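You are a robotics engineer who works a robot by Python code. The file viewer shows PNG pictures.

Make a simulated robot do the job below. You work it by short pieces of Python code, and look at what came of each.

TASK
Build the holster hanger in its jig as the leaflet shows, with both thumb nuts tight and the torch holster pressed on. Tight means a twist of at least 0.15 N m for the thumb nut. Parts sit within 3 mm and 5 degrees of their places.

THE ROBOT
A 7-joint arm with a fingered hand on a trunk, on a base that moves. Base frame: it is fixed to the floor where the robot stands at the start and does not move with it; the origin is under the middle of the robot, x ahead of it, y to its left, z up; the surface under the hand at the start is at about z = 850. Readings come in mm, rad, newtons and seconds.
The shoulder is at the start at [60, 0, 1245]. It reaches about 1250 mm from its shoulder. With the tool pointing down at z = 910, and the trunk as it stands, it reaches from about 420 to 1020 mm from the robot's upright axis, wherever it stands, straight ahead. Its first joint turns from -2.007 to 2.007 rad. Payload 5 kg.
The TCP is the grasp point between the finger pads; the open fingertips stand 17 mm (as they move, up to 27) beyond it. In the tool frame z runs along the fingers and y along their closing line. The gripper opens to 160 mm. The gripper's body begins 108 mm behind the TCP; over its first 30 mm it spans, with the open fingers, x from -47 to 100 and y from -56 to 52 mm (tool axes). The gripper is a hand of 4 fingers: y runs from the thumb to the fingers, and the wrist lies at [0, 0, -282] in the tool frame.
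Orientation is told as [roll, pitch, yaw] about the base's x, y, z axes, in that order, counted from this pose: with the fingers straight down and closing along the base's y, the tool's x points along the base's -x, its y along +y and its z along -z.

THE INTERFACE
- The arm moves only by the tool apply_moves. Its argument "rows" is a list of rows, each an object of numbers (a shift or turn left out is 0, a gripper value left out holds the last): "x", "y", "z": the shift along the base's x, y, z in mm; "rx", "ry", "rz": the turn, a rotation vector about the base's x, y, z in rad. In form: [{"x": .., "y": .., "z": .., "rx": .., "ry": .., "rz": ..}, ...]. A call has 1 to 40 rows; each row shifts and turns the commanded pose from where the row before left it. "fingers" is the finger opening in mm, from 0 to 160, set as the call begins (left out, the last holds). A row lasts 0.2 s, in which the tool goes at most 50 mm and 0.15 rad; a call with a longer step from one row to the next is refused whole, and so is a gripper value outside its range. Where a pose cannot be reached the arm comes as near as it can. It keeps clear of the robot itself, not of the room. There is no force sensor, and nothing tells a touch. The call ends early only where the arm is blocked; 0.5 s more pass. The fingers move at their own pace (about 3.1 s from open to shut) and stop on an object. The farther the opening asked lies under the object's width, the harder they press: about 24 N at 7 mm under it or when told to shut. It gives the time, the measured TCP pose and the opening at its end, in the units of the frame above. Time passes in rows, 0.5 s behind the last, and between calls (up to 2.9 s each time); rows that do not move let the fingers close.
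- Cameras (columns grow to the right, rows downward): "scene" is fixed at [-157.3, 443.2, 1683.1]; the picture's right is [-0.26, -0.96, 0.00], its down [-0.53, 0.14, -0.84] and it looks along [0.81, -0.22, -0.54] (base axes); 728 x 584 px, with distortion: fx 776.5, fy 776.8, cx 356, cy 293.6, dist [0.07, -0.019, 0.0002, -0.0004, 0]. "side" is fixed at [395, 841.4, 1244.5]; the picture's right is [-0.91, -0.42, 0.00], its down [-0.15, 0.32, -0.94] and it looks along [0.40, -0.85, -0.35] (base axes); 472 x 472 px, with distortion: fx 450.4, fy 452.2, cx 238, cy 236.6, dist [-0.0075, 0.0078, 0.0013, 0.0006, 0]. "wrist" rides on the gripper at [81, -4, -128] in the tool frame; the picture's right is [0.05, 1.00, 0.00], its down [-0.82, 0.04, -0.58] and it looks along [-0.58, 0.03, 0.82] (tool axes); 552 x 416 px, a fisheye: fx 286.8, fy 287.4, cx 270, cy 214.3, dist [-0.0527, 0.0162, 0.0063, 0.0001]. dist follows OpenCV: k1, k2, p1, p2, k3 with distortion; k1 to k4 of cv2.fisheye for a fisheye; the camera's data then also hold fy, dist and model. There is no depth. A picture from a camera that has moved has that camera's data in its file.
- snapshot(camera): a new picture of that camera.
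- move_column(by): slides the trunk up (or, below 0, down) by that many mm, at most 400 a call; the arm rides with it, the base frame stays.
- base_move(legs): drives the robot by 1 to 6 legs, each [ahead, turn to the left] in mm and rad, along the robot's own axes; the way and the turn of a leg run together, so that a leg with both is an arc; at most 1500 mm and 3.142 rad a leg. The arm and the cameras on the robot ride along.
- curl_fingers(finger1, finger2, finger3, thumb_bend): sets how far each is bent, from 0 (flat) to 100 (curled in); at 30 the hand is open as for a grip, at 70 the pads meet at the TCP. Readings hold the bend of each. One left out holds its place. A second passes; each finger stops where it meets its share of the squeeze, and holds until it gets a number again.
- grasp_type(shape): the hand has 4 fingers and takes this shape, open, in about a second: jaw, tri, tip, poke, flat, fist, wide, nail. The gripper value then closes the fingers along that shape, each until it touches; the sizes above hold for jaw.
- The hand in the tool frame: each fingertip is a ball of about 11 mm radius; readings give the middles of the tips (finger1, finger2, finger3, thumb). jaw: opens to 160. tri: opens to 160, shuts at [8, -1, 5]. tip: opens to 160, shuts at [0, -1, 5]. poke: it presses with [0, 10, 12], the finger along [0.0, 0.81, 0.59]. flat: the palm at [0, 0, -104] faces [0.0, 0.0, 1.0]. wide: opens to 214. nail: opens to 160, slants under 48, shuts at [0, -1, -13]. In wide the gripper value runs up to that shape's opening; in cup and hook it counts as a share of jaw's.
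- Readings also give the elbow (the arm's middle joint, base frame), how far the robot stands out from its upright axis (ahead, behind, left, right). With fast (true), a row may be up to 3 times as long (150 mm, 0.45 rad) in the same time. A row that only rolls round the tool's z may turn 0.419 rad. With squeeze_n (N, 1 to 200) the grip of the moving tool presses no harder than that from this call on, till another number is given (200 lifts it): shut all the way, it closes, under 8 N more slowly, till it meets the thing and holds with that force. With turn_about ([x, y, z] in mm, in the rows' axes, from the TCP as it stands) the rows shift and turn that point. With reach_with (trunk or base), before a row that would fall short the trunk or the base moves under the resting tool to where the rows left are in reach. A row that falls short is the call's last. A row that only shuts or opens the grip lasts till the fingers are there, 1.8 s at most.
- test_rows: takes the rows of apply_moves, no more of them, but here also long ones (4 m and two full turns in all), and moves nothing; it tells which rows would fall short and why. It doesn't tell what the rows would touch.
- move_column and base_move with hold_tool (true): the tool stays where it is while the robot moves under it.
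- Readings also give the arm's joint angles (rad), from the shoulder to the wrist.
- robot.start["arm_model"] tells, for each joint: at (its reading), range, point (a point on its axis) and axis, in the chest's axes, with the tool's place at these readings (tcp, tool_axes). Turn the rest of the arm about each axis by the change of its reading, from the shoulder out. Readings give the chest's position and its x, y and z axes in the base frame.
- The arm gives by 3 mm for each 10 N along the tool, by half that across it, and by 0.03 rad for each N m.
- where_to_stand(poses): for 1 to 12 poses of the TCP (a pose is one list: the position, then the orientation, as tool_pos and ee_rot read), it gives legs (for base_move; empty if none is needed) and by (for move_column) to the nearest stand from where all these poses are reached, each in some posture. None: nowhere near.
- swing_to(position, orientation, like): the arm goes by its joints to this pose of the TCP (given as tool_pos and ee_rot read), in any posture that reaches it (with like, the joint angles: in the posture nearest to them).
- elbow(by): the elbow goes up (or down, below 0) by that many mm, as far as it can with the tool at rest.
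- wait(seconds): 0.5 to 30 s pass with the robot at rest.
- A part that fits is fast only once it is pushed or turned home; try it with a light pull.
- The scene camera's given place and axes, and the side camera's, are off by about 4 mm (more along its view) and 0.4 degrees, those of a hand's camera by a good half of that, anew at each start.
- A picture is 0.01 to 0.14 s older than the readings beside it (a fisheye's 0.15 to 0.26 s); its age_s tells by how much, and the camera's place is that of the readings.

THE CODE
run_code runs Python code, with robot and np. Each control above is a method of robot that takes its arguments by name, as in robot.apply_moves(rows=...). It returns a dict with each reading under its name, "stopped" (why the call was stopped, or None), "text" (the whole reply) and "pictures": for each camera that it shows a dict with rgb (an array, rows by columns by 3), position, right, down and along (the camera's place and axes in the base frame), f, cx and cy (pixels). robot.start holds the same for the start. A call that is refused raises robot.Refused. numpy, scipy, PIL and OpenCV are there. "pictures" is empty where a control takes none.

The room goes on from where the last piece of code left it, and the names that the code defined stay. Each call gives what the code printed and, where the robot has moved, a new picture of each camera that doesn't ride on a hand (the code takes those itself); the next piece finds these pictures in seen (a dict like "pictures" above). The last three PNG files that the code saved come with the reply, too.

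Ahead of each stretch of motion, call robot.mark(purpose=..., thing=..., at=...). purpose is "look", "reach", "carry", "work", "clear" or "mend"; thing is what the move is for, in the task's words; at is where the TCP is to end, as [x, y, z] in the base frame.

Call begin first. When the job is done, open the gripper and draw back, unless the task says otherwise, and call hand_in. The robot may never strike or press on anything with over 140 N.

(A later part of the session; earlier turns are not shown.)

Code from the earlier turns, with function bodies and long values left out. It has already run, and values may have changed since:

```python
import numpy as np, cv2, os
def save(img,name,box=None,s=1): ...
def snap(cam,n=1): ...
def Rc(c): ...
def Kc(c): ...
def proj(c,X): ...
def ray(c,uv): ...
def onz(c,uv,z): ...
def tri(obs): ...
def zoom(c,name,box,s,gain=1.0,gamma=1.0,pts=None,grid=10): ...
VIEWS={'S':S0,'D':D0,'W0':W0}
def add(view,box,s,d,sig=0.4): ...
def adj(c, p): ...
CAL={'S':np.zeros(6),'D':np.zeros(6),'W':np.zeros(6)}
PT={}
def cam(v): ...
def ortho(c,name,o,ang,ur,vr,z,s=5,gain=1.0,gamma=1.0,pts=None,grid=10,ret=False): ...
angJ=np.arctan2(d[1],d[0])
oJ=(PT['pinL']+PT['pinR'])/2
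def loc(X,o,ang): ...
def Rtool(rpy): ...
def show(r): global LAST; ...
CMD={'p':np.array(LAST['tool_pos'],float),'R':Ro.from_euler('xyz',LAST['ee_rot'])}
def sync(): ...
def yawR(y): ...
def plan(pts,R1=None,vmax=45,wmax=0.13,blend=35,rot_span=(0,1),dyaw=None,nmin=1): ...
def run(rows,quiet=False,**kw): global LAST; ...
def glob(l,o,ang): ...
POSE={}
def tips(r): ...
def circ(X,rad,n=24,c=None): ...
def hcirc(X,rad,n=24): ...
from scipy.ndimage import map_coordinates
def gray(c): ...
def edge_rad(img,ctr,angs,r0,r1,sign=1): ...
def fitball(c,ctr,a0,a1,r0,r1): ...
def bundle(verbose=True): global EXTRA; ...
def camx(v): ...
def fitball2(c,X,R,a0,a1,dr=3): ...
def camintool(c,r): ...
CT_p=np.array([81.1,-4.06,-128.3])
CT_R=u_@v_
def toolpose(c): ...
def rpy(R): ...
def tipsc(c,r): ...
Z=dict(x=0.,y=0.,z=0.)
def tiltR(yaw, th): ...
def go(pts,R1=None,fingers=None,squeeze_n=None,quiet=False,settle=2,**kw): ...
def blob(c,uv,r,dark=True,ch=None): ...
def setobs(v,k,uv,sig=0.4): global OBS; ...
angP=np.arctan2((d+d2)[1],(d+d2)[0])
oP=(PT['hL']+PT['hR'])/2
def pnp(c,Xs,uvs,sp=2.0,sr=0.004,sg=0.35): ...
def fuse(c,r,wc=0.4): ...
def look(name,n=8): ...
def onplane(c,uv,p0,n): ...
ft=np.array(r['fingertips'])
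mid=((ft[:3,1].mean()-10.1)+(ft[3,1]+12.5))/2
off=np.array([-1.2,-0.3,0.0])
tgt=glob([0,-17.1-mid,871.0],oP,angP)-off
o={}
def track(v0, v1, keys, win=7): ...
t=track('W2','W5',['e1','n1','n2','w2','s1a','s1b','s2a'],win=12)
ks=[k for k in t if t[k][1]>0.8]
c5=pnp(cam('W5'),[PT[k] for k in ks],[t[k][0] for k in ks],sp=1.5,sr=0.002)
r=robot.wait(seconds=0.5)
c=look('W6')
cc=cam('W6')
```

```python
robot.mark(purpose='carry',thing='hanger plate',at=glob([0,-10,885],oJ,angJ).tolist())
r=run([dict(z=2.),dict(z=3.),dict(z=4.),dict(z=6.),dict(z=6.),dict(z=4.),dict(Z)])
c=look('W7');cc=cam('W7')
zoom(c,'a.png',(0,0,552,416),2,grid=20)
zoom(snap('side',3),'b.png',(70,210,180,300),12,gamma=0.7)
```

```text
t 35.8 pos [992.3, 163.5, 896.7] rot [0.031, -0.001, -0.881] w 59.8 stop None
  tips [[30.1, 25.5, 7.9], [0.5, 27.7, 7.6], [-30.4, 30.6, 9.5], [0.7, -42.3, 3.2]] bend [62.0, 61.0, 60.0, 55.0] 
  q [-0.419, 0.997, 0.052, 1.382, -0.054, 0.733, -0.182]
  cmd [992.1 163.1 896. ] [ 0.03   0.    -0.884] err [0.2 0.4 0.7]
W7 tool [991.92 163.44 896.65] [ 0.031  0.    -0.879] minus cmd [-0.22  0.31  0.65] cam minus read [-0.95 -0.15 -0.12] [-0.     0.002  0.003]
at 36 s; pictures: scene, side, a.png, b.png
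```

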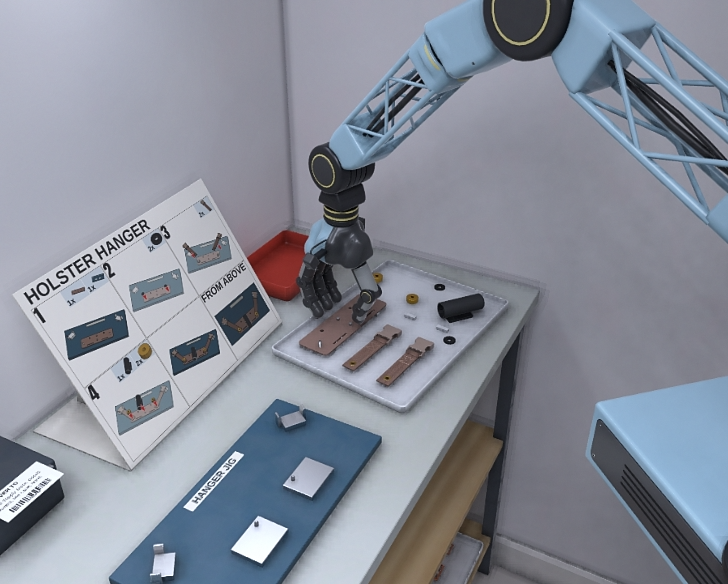

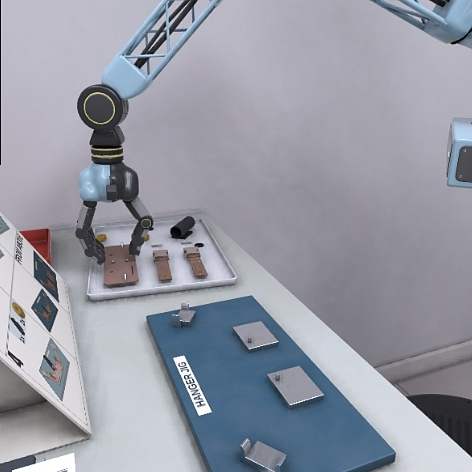

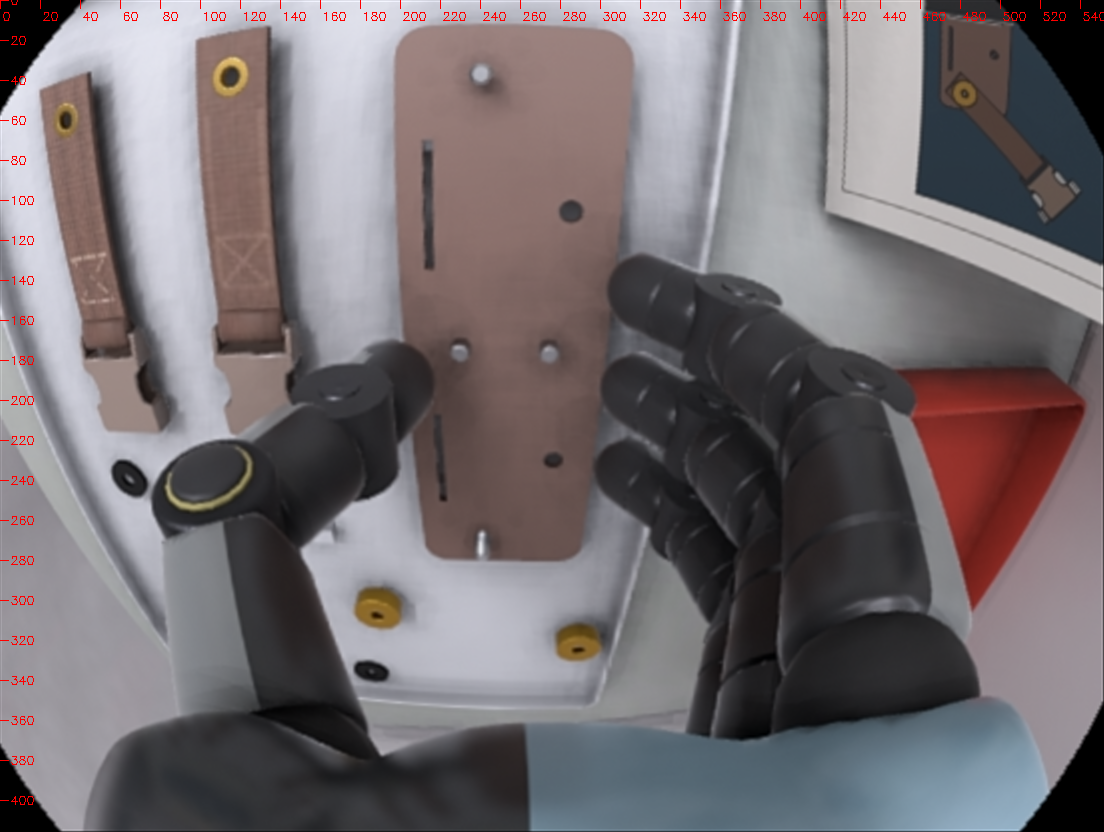

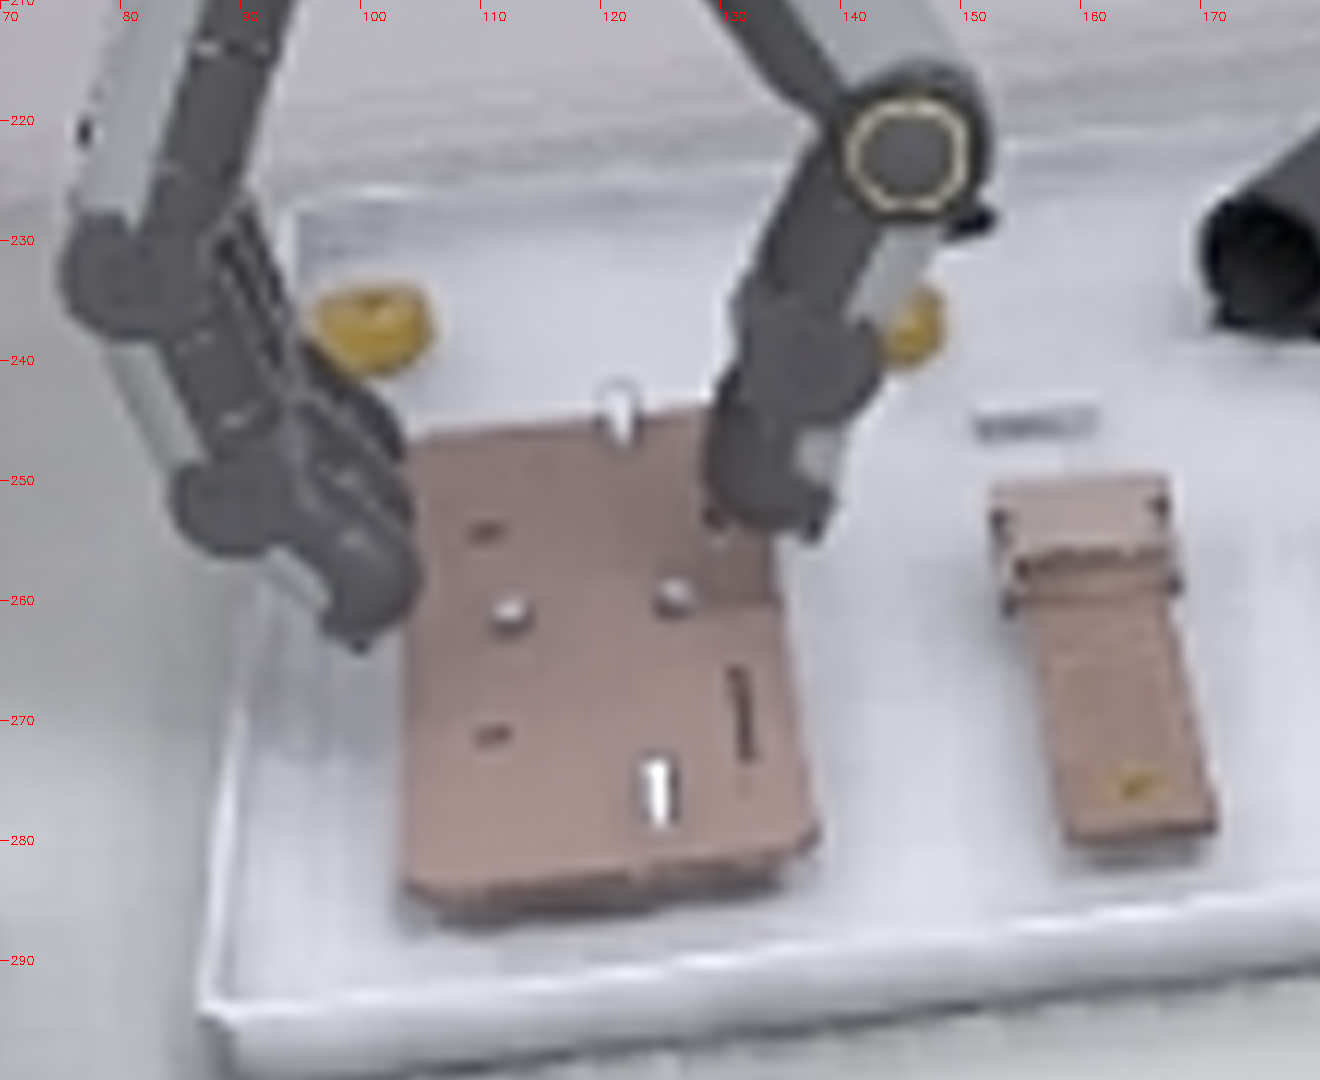

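```python
def toolcam(c):
    # calibrated camera expressed in the tool frame
    c2=dict(c);c2['position']=CT_p.copy();c2['right'],c2['down'],c2['along']=CT_R
    return adj(c2,CAL['W'])
def edge_along(c,P0,P1,nrm,n=12,w=4,sign=1,ch=(1,-0.5,-0.5)):
    g=c['rgb']@np.array(ch);out=[]
    for t in np.linspace(0,1,n):
        X=P0+(P1-P0)*t;s=np.arange(-w,w,0.05);uv=proj(c,X+np.outer(s,nrm))
        p=map_coordinates(g,[uv[:,1],uv[:,0]],order=3);i=np.argmax(-sign*np.gradient(p));out.append(uv[i])
    return np.array(out)
for v,g in (('W3',dict(hL=(307.5,115.3),hR=(291,249.3))),('W6',dict(hL=(293.8,115.3),hR=(281,249.7)))):
    tc=toolcam(VIEWS[v])
    h={k:blob(tc,g[k],9 if k=='hL' else 7) for k in g}
    # plate normal in the tool frame
    p,R=toolpose(VIEWS[v]);n=R.T@np.array([0,0,1.])
    def pts(d): return [onplane(tc,h[k],np.array([0,0,d]),n) for k in('hL','hR')]
    a,b=pts(10);L=np.linalg.norm(a-b);d=-130+(140)*90/L
    for it in range(3):
        a,b=pts(d);d=-130+(d+130)*90/np.linalg.norm(a-b)
    uax=(b-a)/np.linalg.norm(b-a);vax=np.cross(n,uax);o=(a+b)/2
    e1=edge_along(tc,o+vax*14-uax*85,o+vax*14-uax*48,vax,ch=(1,0,-1));e2=edge_along(tc,o-vax*50-uax*85,o-vax*50-uax*20,-vax,ch=(1,0,-1))
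    v1=np.median([(onplane(tc,q,o,n)-o)@vax for q in e1]);v2=np.median([(onplane(tc,q,o,n)-o)@vax for q in e2])
    print(v,'plate z in tool',d.round(2),'o',o.round(2),'edges',v1.round(2),v2.round(2))
    ft=np.array(POSE[v]['fingertips'])
    for i,(a0,a1,x) in enumerate([(125,285,30),(125,285,0),(125,285,-30),(-110,35,0)]):
        pp=proj(tc,ft[i])[0];xx,e,_=fitball(tc,pp,a0,a1,13,25)
        X=onplane(tc,xx[:2],np.array([x,0,0.]),np.array([1.,0,0]))
        for nm,Y in(('img',X),('read',ft[i])):
            hh=(Y-o)@vax-v1 if i<3 else v2-(Y-o)@vax;dz=(Y-o)@n
            print('  ',i,nm,Y.round(1),'h',hh.round(1),'dz',dz.round(1),'dist',np.hypot(hh,dz).round(1),'ang',np.degrees(np.arctan2(dz,hh)).round(0),'R',(np.sin(xx[2])*np.linalg.norm(Y-tc['position'])).round(1))
```

```text
W3 plate z in tool 10.3 o [ 0.09 17.01 10.87] edges 14.3 -50.5
   0 img [30.  38.3  6.7] h 6.8 dz 4.9 dist 8.4 ang 35.0 R 10.0
   0 read [29.6 37.7  5.6] h 6.2 dz 5.9 dist 8.6 ang 44.0 R 9.9
   1 img [ 0.  38.2  6.4] h 6.8 dz 5.2 dist 8.5 ang 37.0 R 9.9
   1 read [-0.5 38.1  6. ] h 6.6 dz 5.6 dist 8.6 ang 40.0 R 9.9
   2 img [-30.   38.    6.2] h 6.6 dz 5.3 dist 8.4 ang 39.0 R 9.7
   2 read [-29.7  38.8   5.5] h 7.3 dz 6.1 dist 9.5 ang 40.0 R 9.7
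   3 img [  0.  -42.2   4.5] h 8.9 dz 4.4 dist 10.0 ang 26.0 R 12.2
   3 read [  0.4 -42.    3.6] h 8.7 dz 5.3 dist 10.2 ang 31.0 R 12.2
W6 plate z in tool 10.64 o [-0.47 10.15 10.98] edges 14.4 -50.45
   0 img [30.  31.4  8.6] h 6.8 dz 3.1 dist 7.5 ang 24.0 R 10.0
   0 read [30.4 32.5  9.7] h 8.0 dz 2.0 dist 8.2 ang 14.0 R 10.1
   1 img [ 0.  31.3  8.3] h 6.7 dz 3.3 dist 7.5 ang 27.0 R 9.8
   1 read [ 0.3 31.4  8.5] h 6.8 dz 3.2 dist 7.5 ang 25.0 R 9.8
   2 img [-30.   31.6   8.2] h 6.9 dz 3.5 dist 7.8 ang 27.0 R 9.6
   2 read [-30.2  31.5   9.1] h 6.8 dz 2.6 dist 7.3 ang 21.0 R 9.7
   3 img [  0.  -48.    3.9] h 7.9 dz 5.1 dist 9.4 ang 33.0 R 12.2
   3 read [ -0.4 -48.3   3. ] h 8.2 dz 6.0 dist 10.2 ang 36.0 R 12.2
at 36 s; pictures: none, as the robot has not moved
```

```python
robot.mark(purpose='mend',thing='hanger plate (slid out again; straighten the fingers for a lower grip)',at=(CMD['p']+[0,0,18]).tolist())
r=go([CMD['p']+[0,0,18]],vmax=10,settle=0,quiet=True)
r=robot.curl_fingers(finger1=0,finger2=0,finger3=0,thumb_bend=0);show(r)
for i in range(3):
    r=robot.wait(seconds=1.0);show(r)
    if max(r['bend'])<1.5: break
c=look('W8')
zoom(c,'a.png',(0,0,552,416),2,grid=20)
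zoom(snap('side',3),'b.png',(50,150,190,300),8,gamma=0.7)
```

```text
t 37.9 pos [990.4, 163.2, 914.0] rot [0.031, -0.001, -0.881] w 106.4 stop None
  tips [[30.1, 45.9, 10.1], [0.2, 48.1, 11.3], [-30.1, 51.2, 10.9], [-0.3, -71.1, 3.1]] bend [52.0, 51.0, 49.0, 44.0] 
  q [-0.419, 0.97, 0.054, 1.391, -0.054, 0.75, -0.182]
t 38.9 pos [990.3, 163.2, 914.0] rot [0.031, -0.001, -0.881] w 139.2 stop None
  tips [[29.9, 70.0, 9.1], [0.0, 71.1, 8.6], [-30.6, 74.4, 9.8], [0.4, -82.0, 2.6]] bend [40.0, 39.0, 38.0, 39.0] 
  q [-0.419, 0.97, 0.054, 1.391, -0.054, 0.75, -0.182]
t 39.9 pos [990.3, 163.2, 914.0] rot [0.031, -0.001, -0.881] w 168.6 stop None
  tips [[29.6, 91.5, 1.4], [-0.2, 93.4, 2.1], [-30.1, 96.2, 1.5], [0.5, -89.8, 0.5]] bend [30.0, 29.0, 27.0, 34.0] 
  q [-0.419, 0.97, 0.054, 1.391, -0.054, 0.75, -0.182]
t 40.9 pos [990.4, 163.2, 914.0] rot [0.031, -0.001, -0.881] w 201.8 stop None
  tips [[29.8, 105.7, -4.2], [0.5, 110.8, -6.4], [-30.6, 116.3, -7.9], [-0.1, -110.2, -7.3]] bend [19.0, 15.0, 10.0, 2.0] 
  q [-0.419, 0.97, 0.054, 1.391, -0.054, 0.75, -0.182]
W8 tool [990.3  163.17 914.37] [ 0.032  0.    -0.879] minus cmd [-1.84  0.05  0.37] cam minus read [-0.26 -0.07  0.92] [0.001 0.002 0.003]
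at 41 s; pictures: scene, side, a.png, b.png
```

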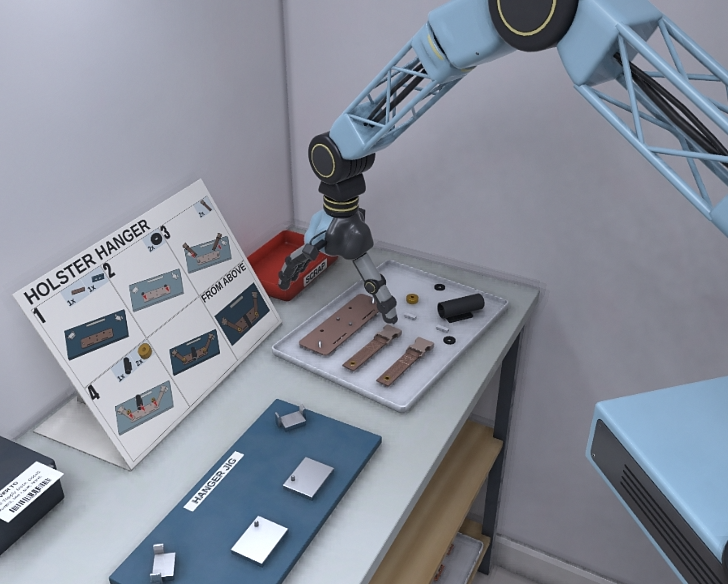

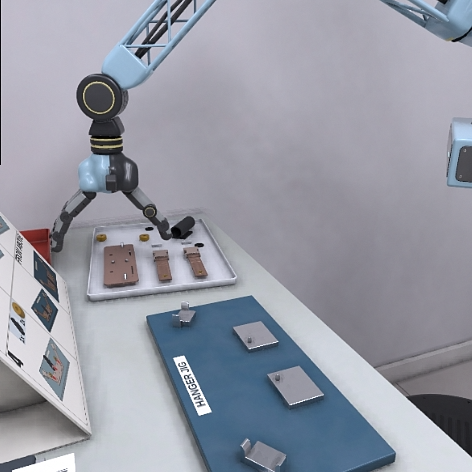

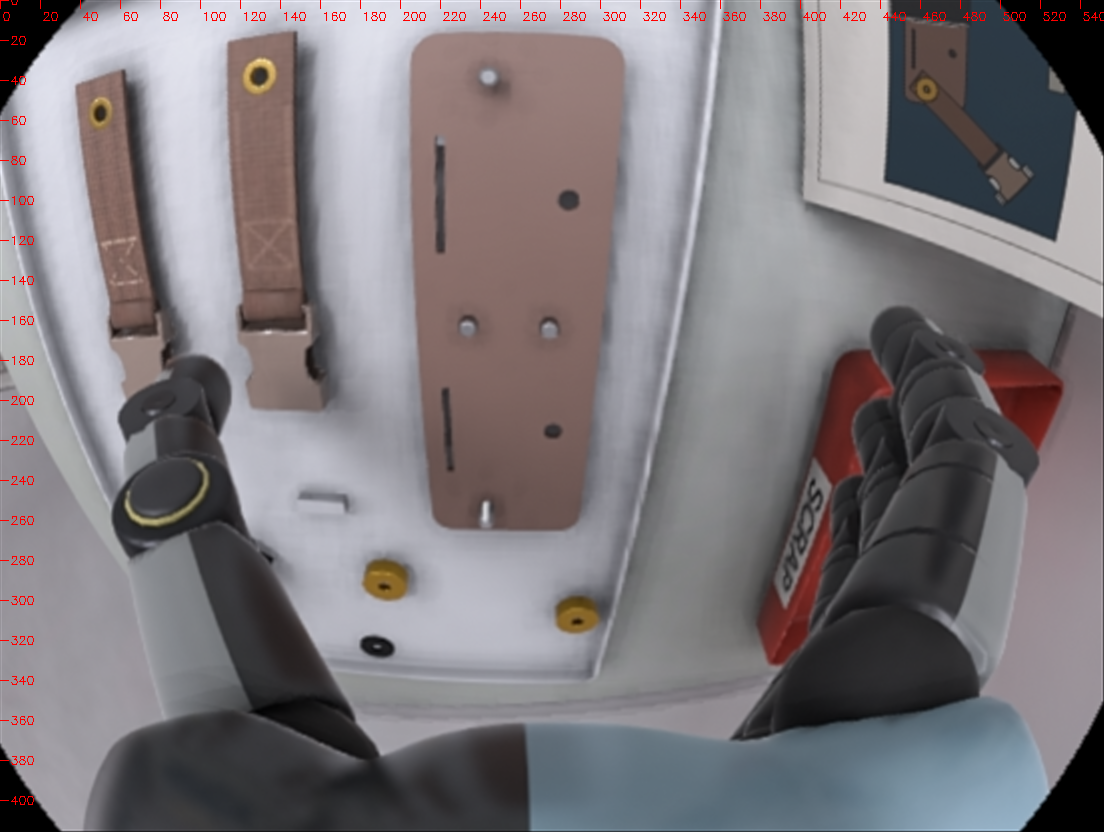

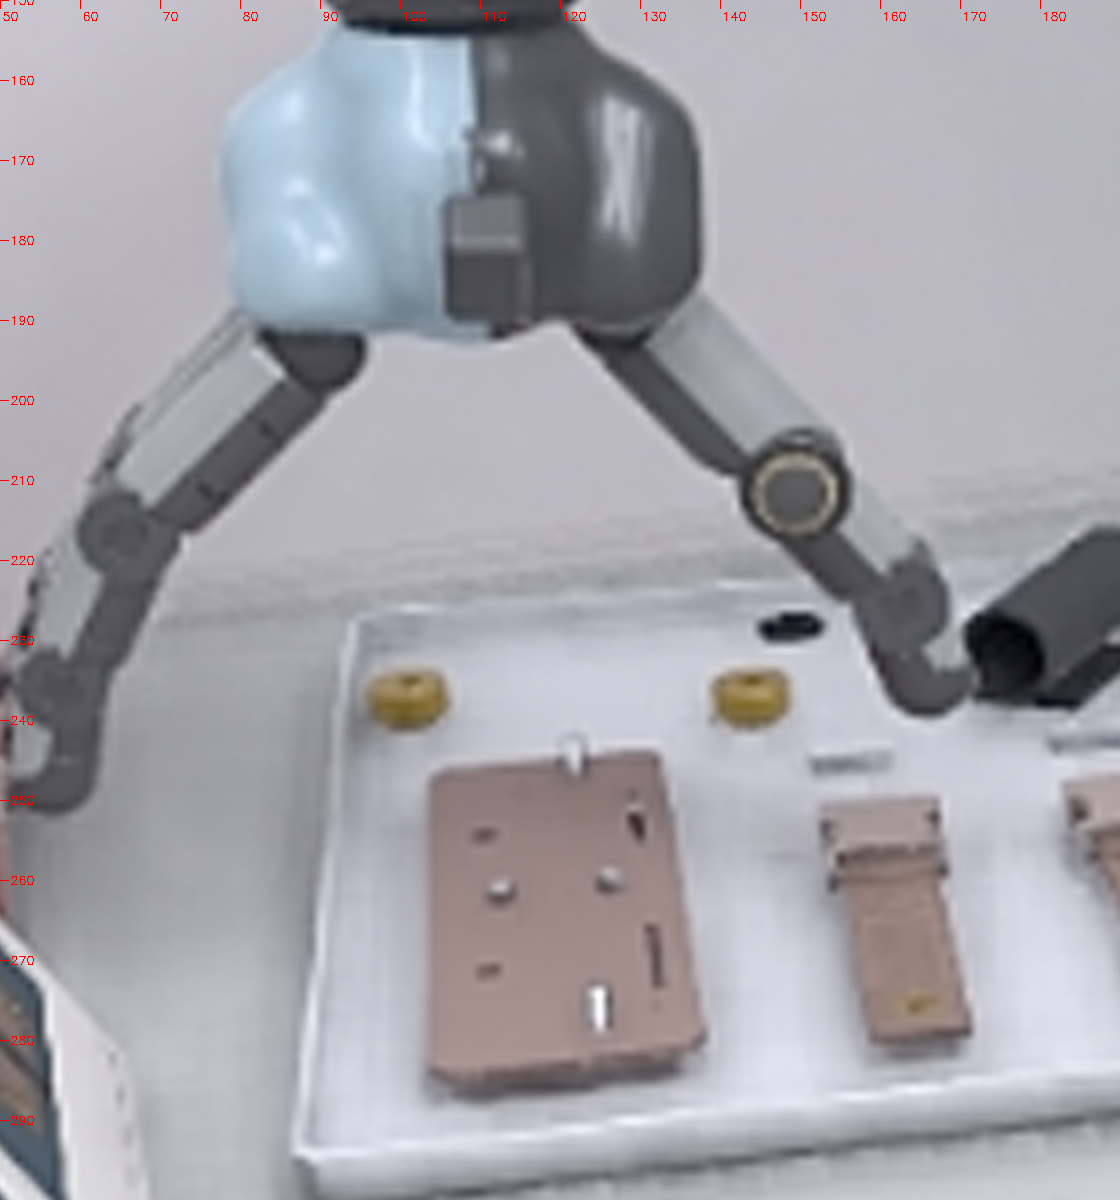

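```python
r=robot.grasp_type(shape='flat');show(r);print(r['shape'])
r=robot.wait(seconds=1.0);show(r)
c=look('W8')
zoom(c,'a.png',(0,0,552,416),2,grid=20)
zoom(snap('side',3),'b.png',(50,150,190,300),8,gamma=0.7)
```

```text
t 41.8 pos [990.4, 163.2, 914.0] rot [0.031, -0.001, -0.881] w 0.0 stop None
  tips [[30.5, 21.0, 18.7], [0.0, 39.4, 20.5], [-30.6, 21.9, 18.5], [-0.8, 22.4, 3.3]] bend [60.0, 52.0, 59.0, 22.0] 
  q [-0.419, 0.97, 0.054, 1.391, -0.054, 0.75, -0.182]
flat
t 42.8 pos [990.3, 163.2, 914.0] rot [0.031, -0.001, -0.881] w 152.2 stop None
  tips [[30.3, 11.3, 17.3], [-0.6, 42.1, 19.9], [-30.0, 11.9, 16.9], [0.1, 25.5, 2.1]] bend [65.0, 50.0, 64.0, 22.0] 
  q [-0.419, 0.97, 0.054, 1.391, -0.054, 0.75, -0.182]
W8 tool [990.23 163.17 914.37] [ 0.032  0.    -0.879] minus cmd [-1.91  0.05  0.37] cam minus read [-0.17 -0.06  0.92] [0.001 0.002 0.003]
at 43 s; pictures: scene, side, a.png, b.png
```

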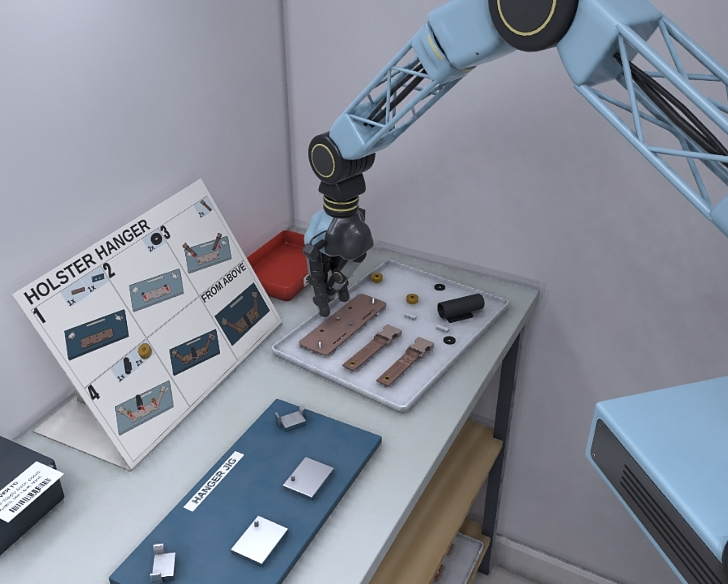

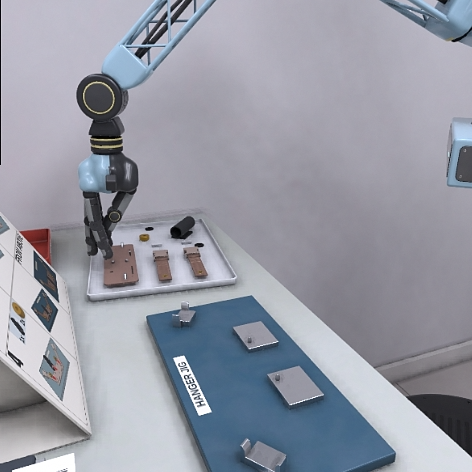

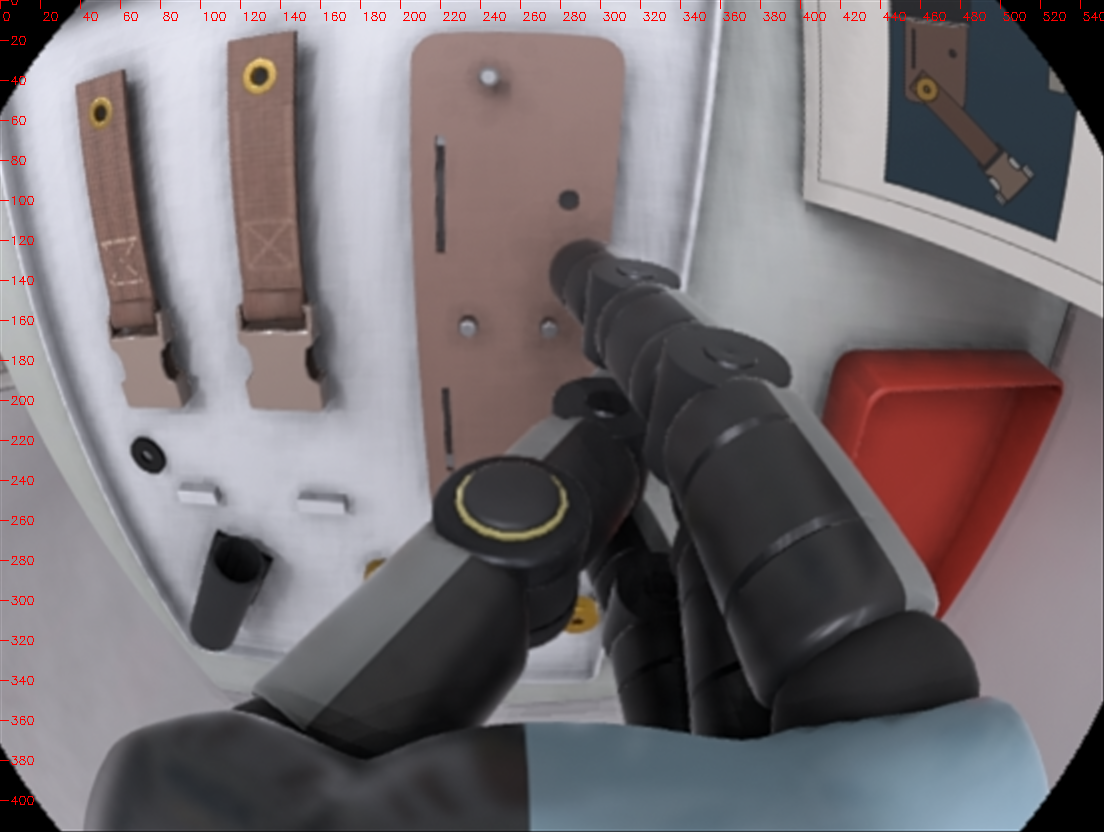

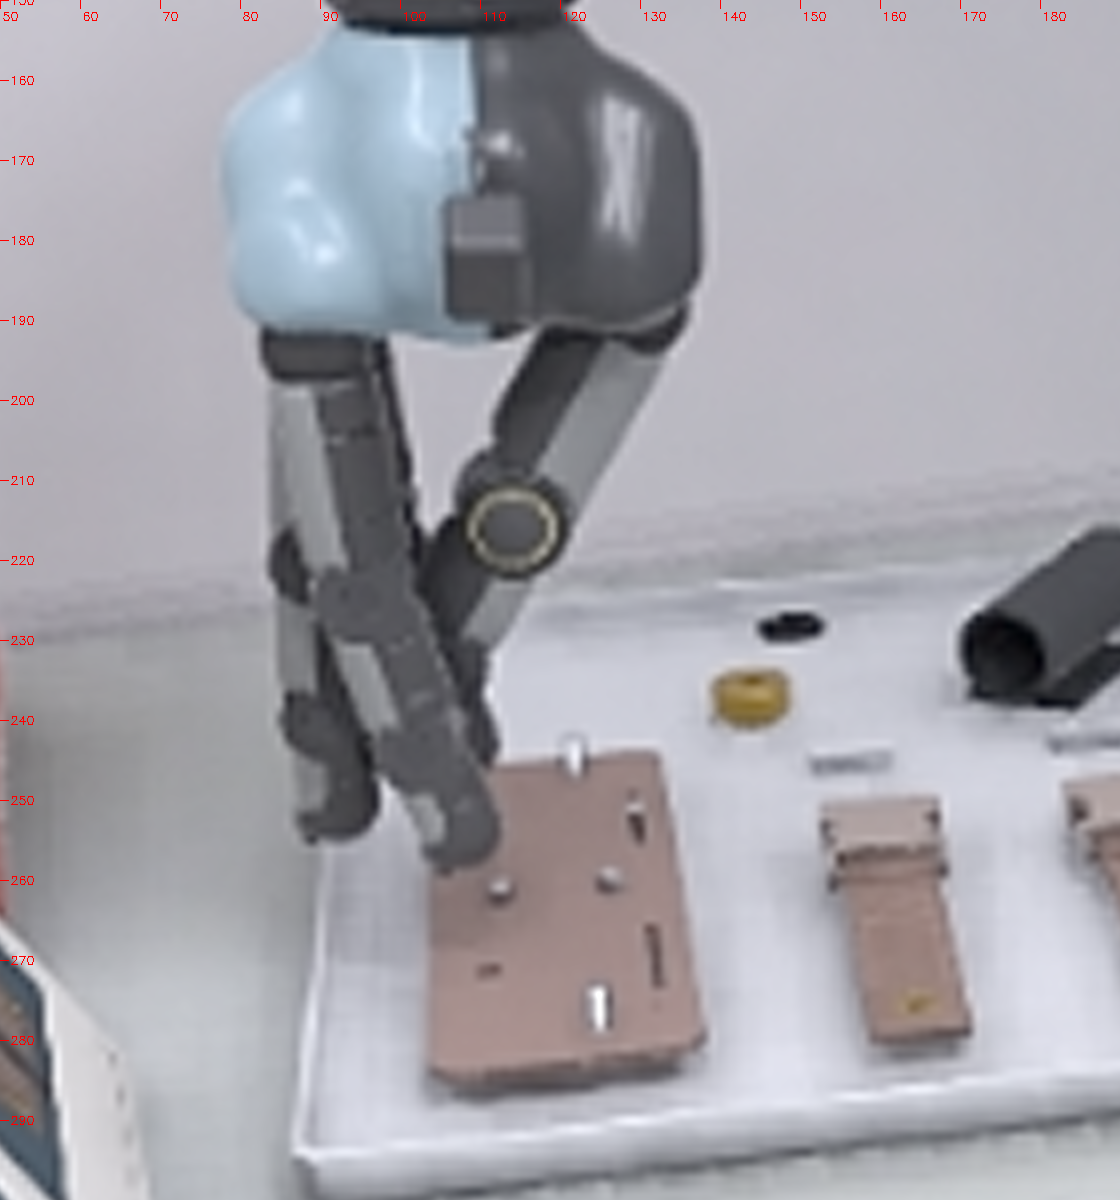

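```python
r=robot.curl_fingers(thumb_bend=39);show(r)
for i in range(5):
    prev=np.array(r['fingertips']);r=robot.wait(seconds=0.8);show(r)
    if np.abs(np.array(r['fingertips'])-prev).max()<1.5: break
c=look('W8')
zoom(c,'a.png',(0,0,552,416),2,grid=20)
zoom(snap('side',3),'b.png',(50,150,190,300),8,gamma=0.7)
```

```text
t 44.0 pos [990.3, 163.2, 914.0] rot [0.031, -0.001, -0.881] w 16.5 stop None
  tips [[30.3, 11.3, 17.3], [-0.2, 27.6, 20.5], [-30.0, 11.9, 16.9], [0.3, 11.5, 9.4]] bend [65.0, 56.0, 64.0, 22.0] 
  q [-0.419, 0.97, 0.054, 1.391, -0.054, 0.75, -0.182]
t 44.8 pos [990.3, 163.2, 914.0] rot [0.031, -0.001, -0.881] w 16.1 stop None
  tips [[30.3, 11.3, 17.3], [0.0, 25.6, 20.2], [-30.0, 11.9, 16.9], [-0.5, 7.6, 10.9]] bend [65.0, 57.0, 64.0, 22.0] 
  q [-0.419, 0.97, 0.054, 1.391, -0.054, 0.75, -0.182]
t 45.6 pos [990.3, 163.2, 914.0] rot [0.031, -0.001, -0.881] w 16.7 stop None
  tips [[30.3, 11.3, 17.3], [0.1, 22.1, 18.3], [-30.0, 11.9, 16.9], [-0.3, 4.6, 11.1]] bend [65.0, 59.0, 64.0, 22.0] 
  q [-0.419, 0.97, 0.054, 1.391, -0.054, 0.75, -0.182]
t 46.4 pos [990.3, 163.2, 914.0] rot [0.031, -0.001, -0.881] w 18.0 stop None
  tips [[30.3, 11.3, 17.3], [0.1, 18.7, 18.9], [-30.0, 11.9, 16.9], [0.3, -0.8, 12.2]] bend [65.0, 60.0, 64.0, 31.0] 
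  q [-0.419, 0.97, 0.054, 1.391, -0.054, 0.75, -0.182]
t 47.2 pos [990.3, 163.2, 914.0] rot [0.031, -0.001, -0.881] w 19.8 stop None
  tips [[30.3, 11.3, 17.3], [0.0, 16.2, 17.8], [-30.0, 11.9, 16.9], [-0.1, -4.7, 11.7]] bend [65.0, 62.0, 64.0, 71.0] 
  q [-0.419, 0.97, 0.054, 1.391, -0.054, 0.75, -0.182]
t 48.0 pos [990.3, 163.2, 914.0] rot [0.031, -0.001, -0.881] w 22.1 stop None
  tips [[30.3, 11.3, 17.3], [0.3, 14.7, 17.9], [-30.0, 11.9, 16.9], [0.0, -10.0, 10.6]] bend [65.0, 62.0, 64.0, 75.0] 
  q [-0.419, 0.97, 0.054, 1.391, -0.054, 0.75, -0.182]
W8 tool [990.23 163.17 914.37] [ 0.032  0.    -0.879] minus cmd [-1.9   0.04  0.37] cam minus read [-0.17 -0.07  0.92] [0.001 0.002 0.003]
at 48 s; pictures: scene, side, a.png, b.png
```

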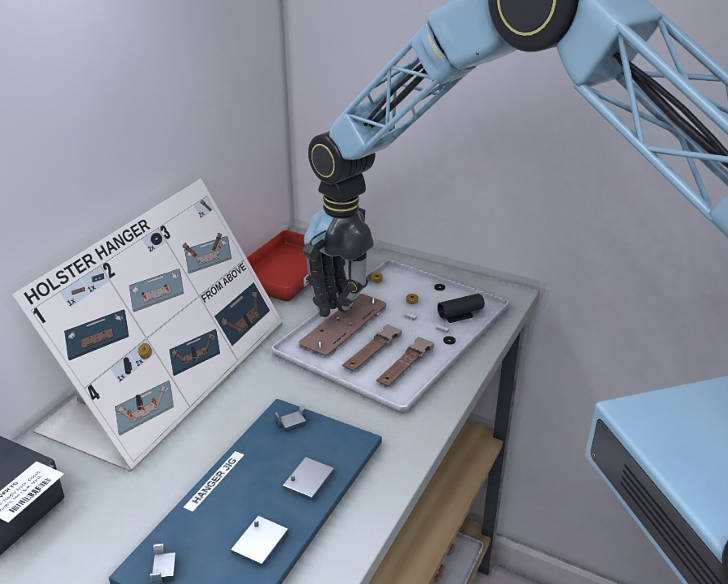

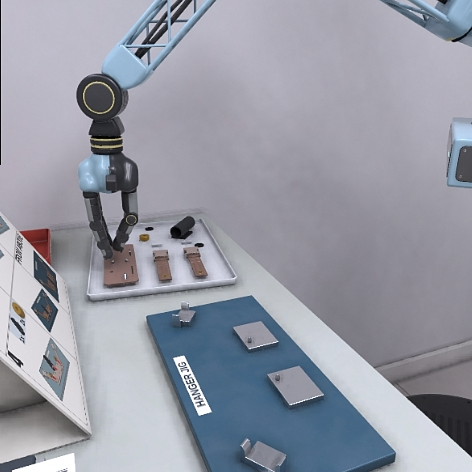

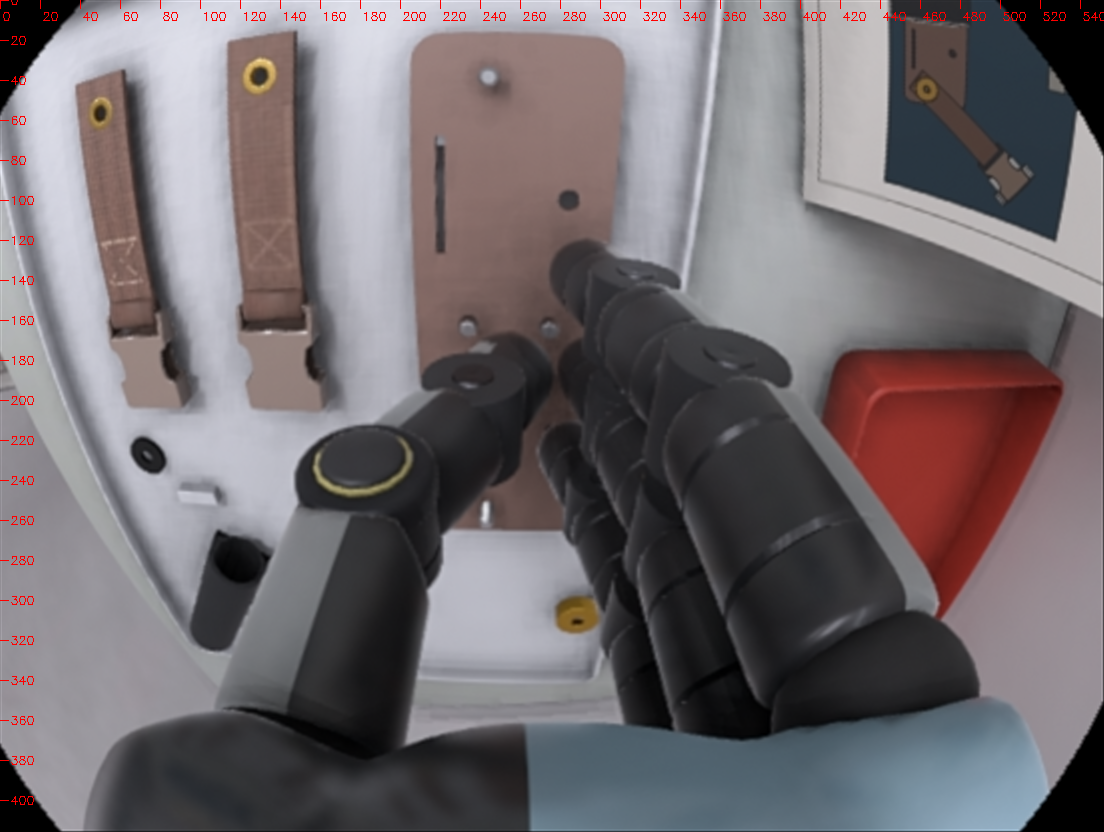

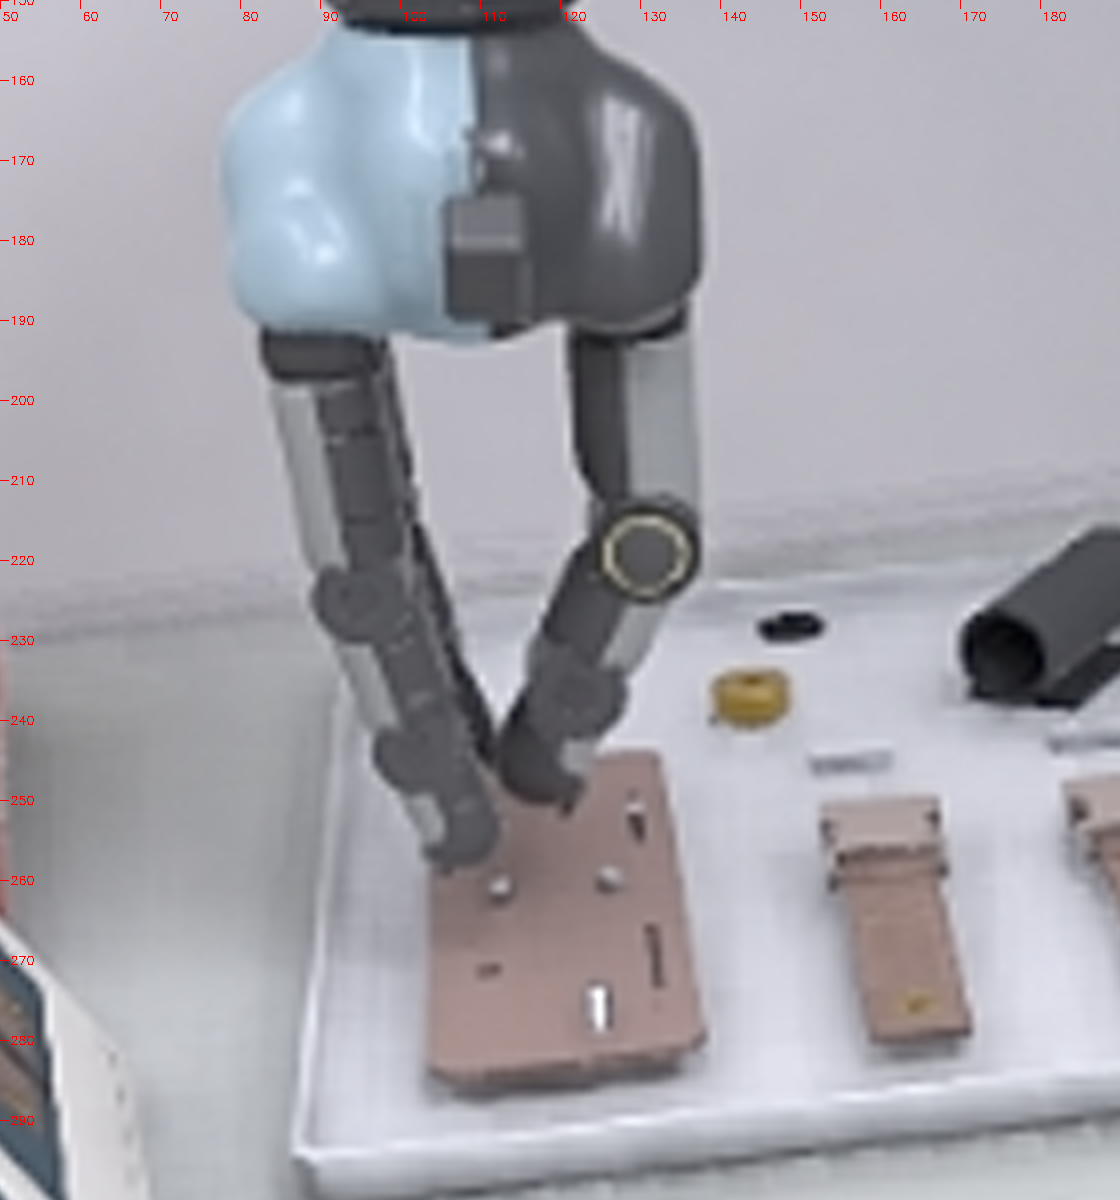

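```python
for i in range(6):
    prev=np.array(r['fingertips']);r=robot.wait(seconds=1.5);show(r)
    if np.abs(np.array(r['fingertips'])-prev).max()<1.5 or r['bend'][3]<=39.5: break
c=look('W8')
zoom(c,'a.png',(0,0,552,416),2,grid=20)
zoom(snap('side',3),'b.png',(50,150,190,300),8,gamma=0.7)
```

```text
t 49.5 pos [990.3, 163.2, 914.0] rot [0.031, -0.001, -0.881] w 33.3 stop None
  tips [[30.3, 11.3, 17.3], [0.3, 14.7, 17.9], [-30.0, 11.9, 16.9], [-0.3, -26.2, 8.8]] bend [65.0, 62.0, 64.0, 36.0] 
  q [-0.419, 0.97, 0.054, 1.391, -0.054, 0.75, -0.182]
W8 tool [990.23 163.17 914.37] [ 0.032  0.    -0.879] minus cmd [-1.91  0.05  0.37] cam minus read [-0.17 -0.06  0.92] [0.001 0.002 0.003]
at 49 s; pictures: scene, side, a.png, b.png
```

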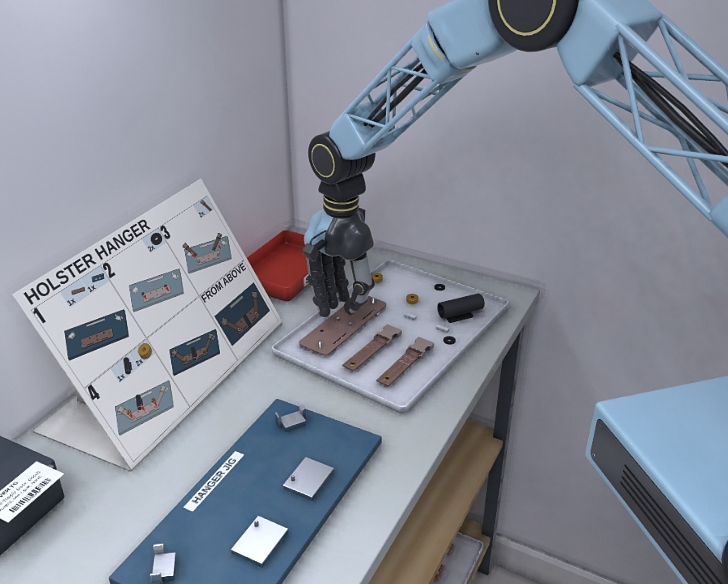

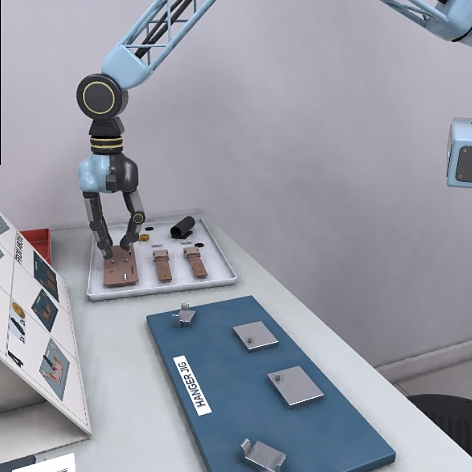

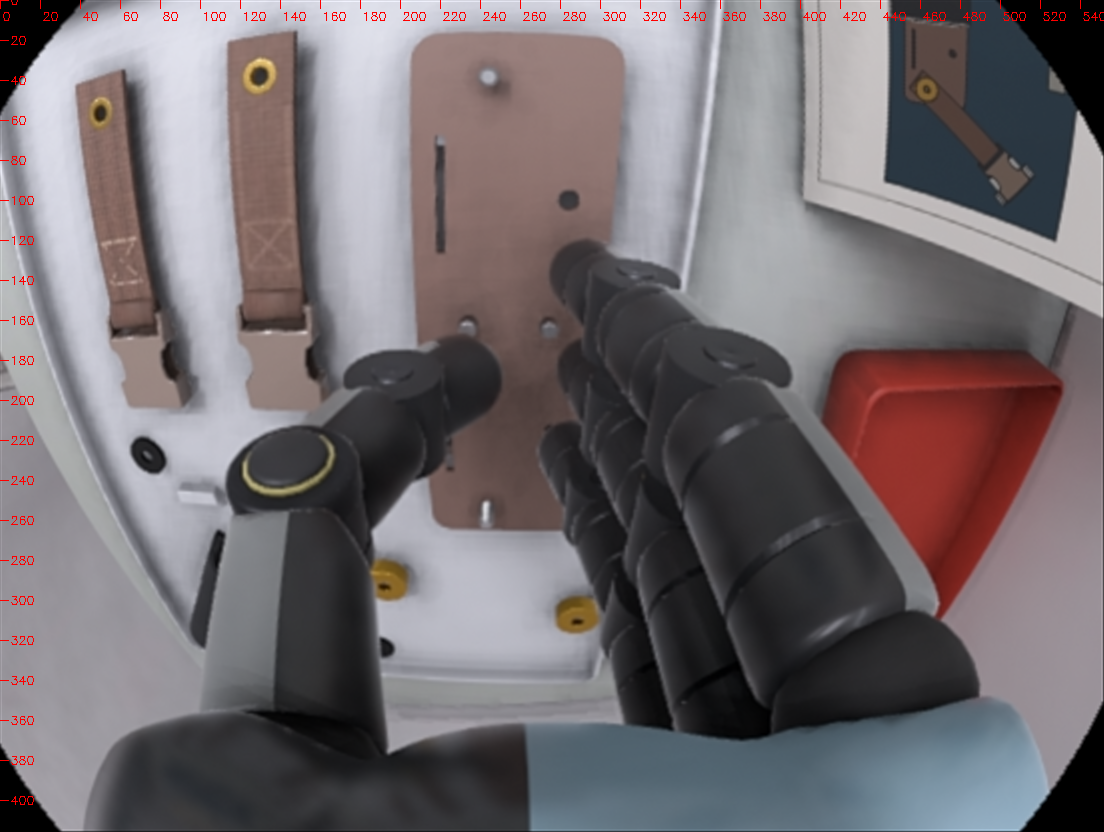

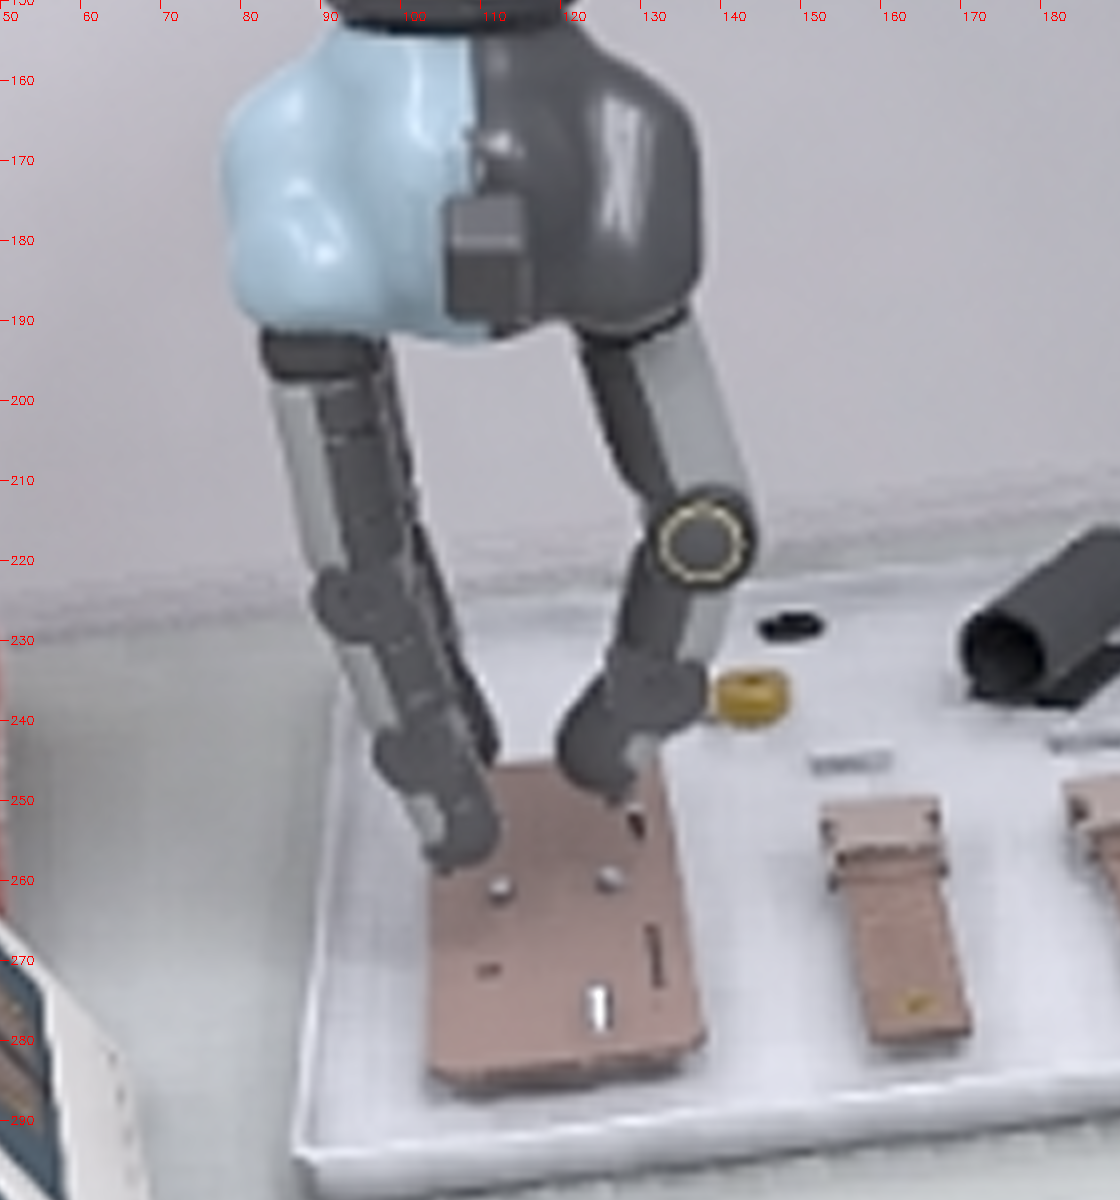

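```python
for i in range(5):
    prev=np.array(r['fingertips']);r=robot.wait(seconds=1.5);show(r)
    if np.abs(np.array(r['fingertips'])-prev).max()<2.0: break
c=look('W8')
zoom(c,'a.png',(0,0,552,416),2,grid=20)
zoom(snap('side',3),'b.png',(50,150,190,300),8,gamma=0.7)
```

```text
t 51.0 pos [990.4, 163.2, 914.0] rot [0.031, -0.001, -0.881] w 52.0 stop None
  tips [[30.3, 11.3, 17.3], [0.3, 14.7, 17.9], [-30.0, 11.9, 16.9], [0.4, -47.4, 6.7]] bend [65.0, 62.0, 64.0, 38.0] 
  q [-0.419, 0.97, 0.054, 1.391, -0.054, 0.75, -0.182]
t 52.5 pos [990.3, 163.2, 914.0] rot [0.031, -0.001, -0.881] w 72.1 stop None
  tips [[30.3, 11.3, 17.3], [0.3, 14.7, 17.9], [-30.0, 11.9, 16.9], [0.4, -69.1, 2.6]] bend [65.0, 62.0, 64.0, 39.0] 
  q [-0.419, 0.97, 0.054, 1.391, -0.054, 0.75, -0.182]
t 54.0 pos [990.3, 163.2, 914.0] rot [0.031, -0.001, -0.881] w 77.3 stop None
  tips [[30.3, 11.3, 17.3], [0.3, 14.7, 17.9], [-30.0, 11.9, 16.9], [-0.3, -75.1, 3.8]] bend [65.0, 62.0, 64.0, 40.0] 
  q [-0.419, 0.97, 0.054, 1.391, -0.054, 0.75, -0.182]
t 55.5 pos [990.4, 163.2, 914.0] rot [0.031, -0.001, -0.881] w 80.7 stop None
  tips [[30.3, 11.3, 17.3], [0.3, 14.7, 17.9], [-30.0, 11.9, 16.9], [0.2, -78.8, 4.4]] bend [65.0, 62.0, 64.0, 40.0] 
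  q [-0.419, 0.97, 0.054, 1.391, -0.054, 0.75, -0.182]
t 57.0 pos [990.4, 163.2, 914.0] rot [0.031, -0.001, -0.881] w 80.7 stop None
  tips [[30.3, 11.3, 17.3], [0.3, 14.7, 17.9], [-30.0, 11.9, 16.9], [0.2, -78.8, 4.4]] bend [65.0, 62.0, 64.0, 40.0] 
  q [-0.419, 0.97, 0.054, 1.391, -0.054, 0.75, -0.182]
W8 tool [990.29 163.17 914.37] [ 0.032  0.    -0.879] minus cmd [-1.84  0.05  0.37] cam minus read [-0.26 -0.07  0.92] [0.001 0.002 0.003]
at 57 s; pictures: scene, side, a.png, b.png
```

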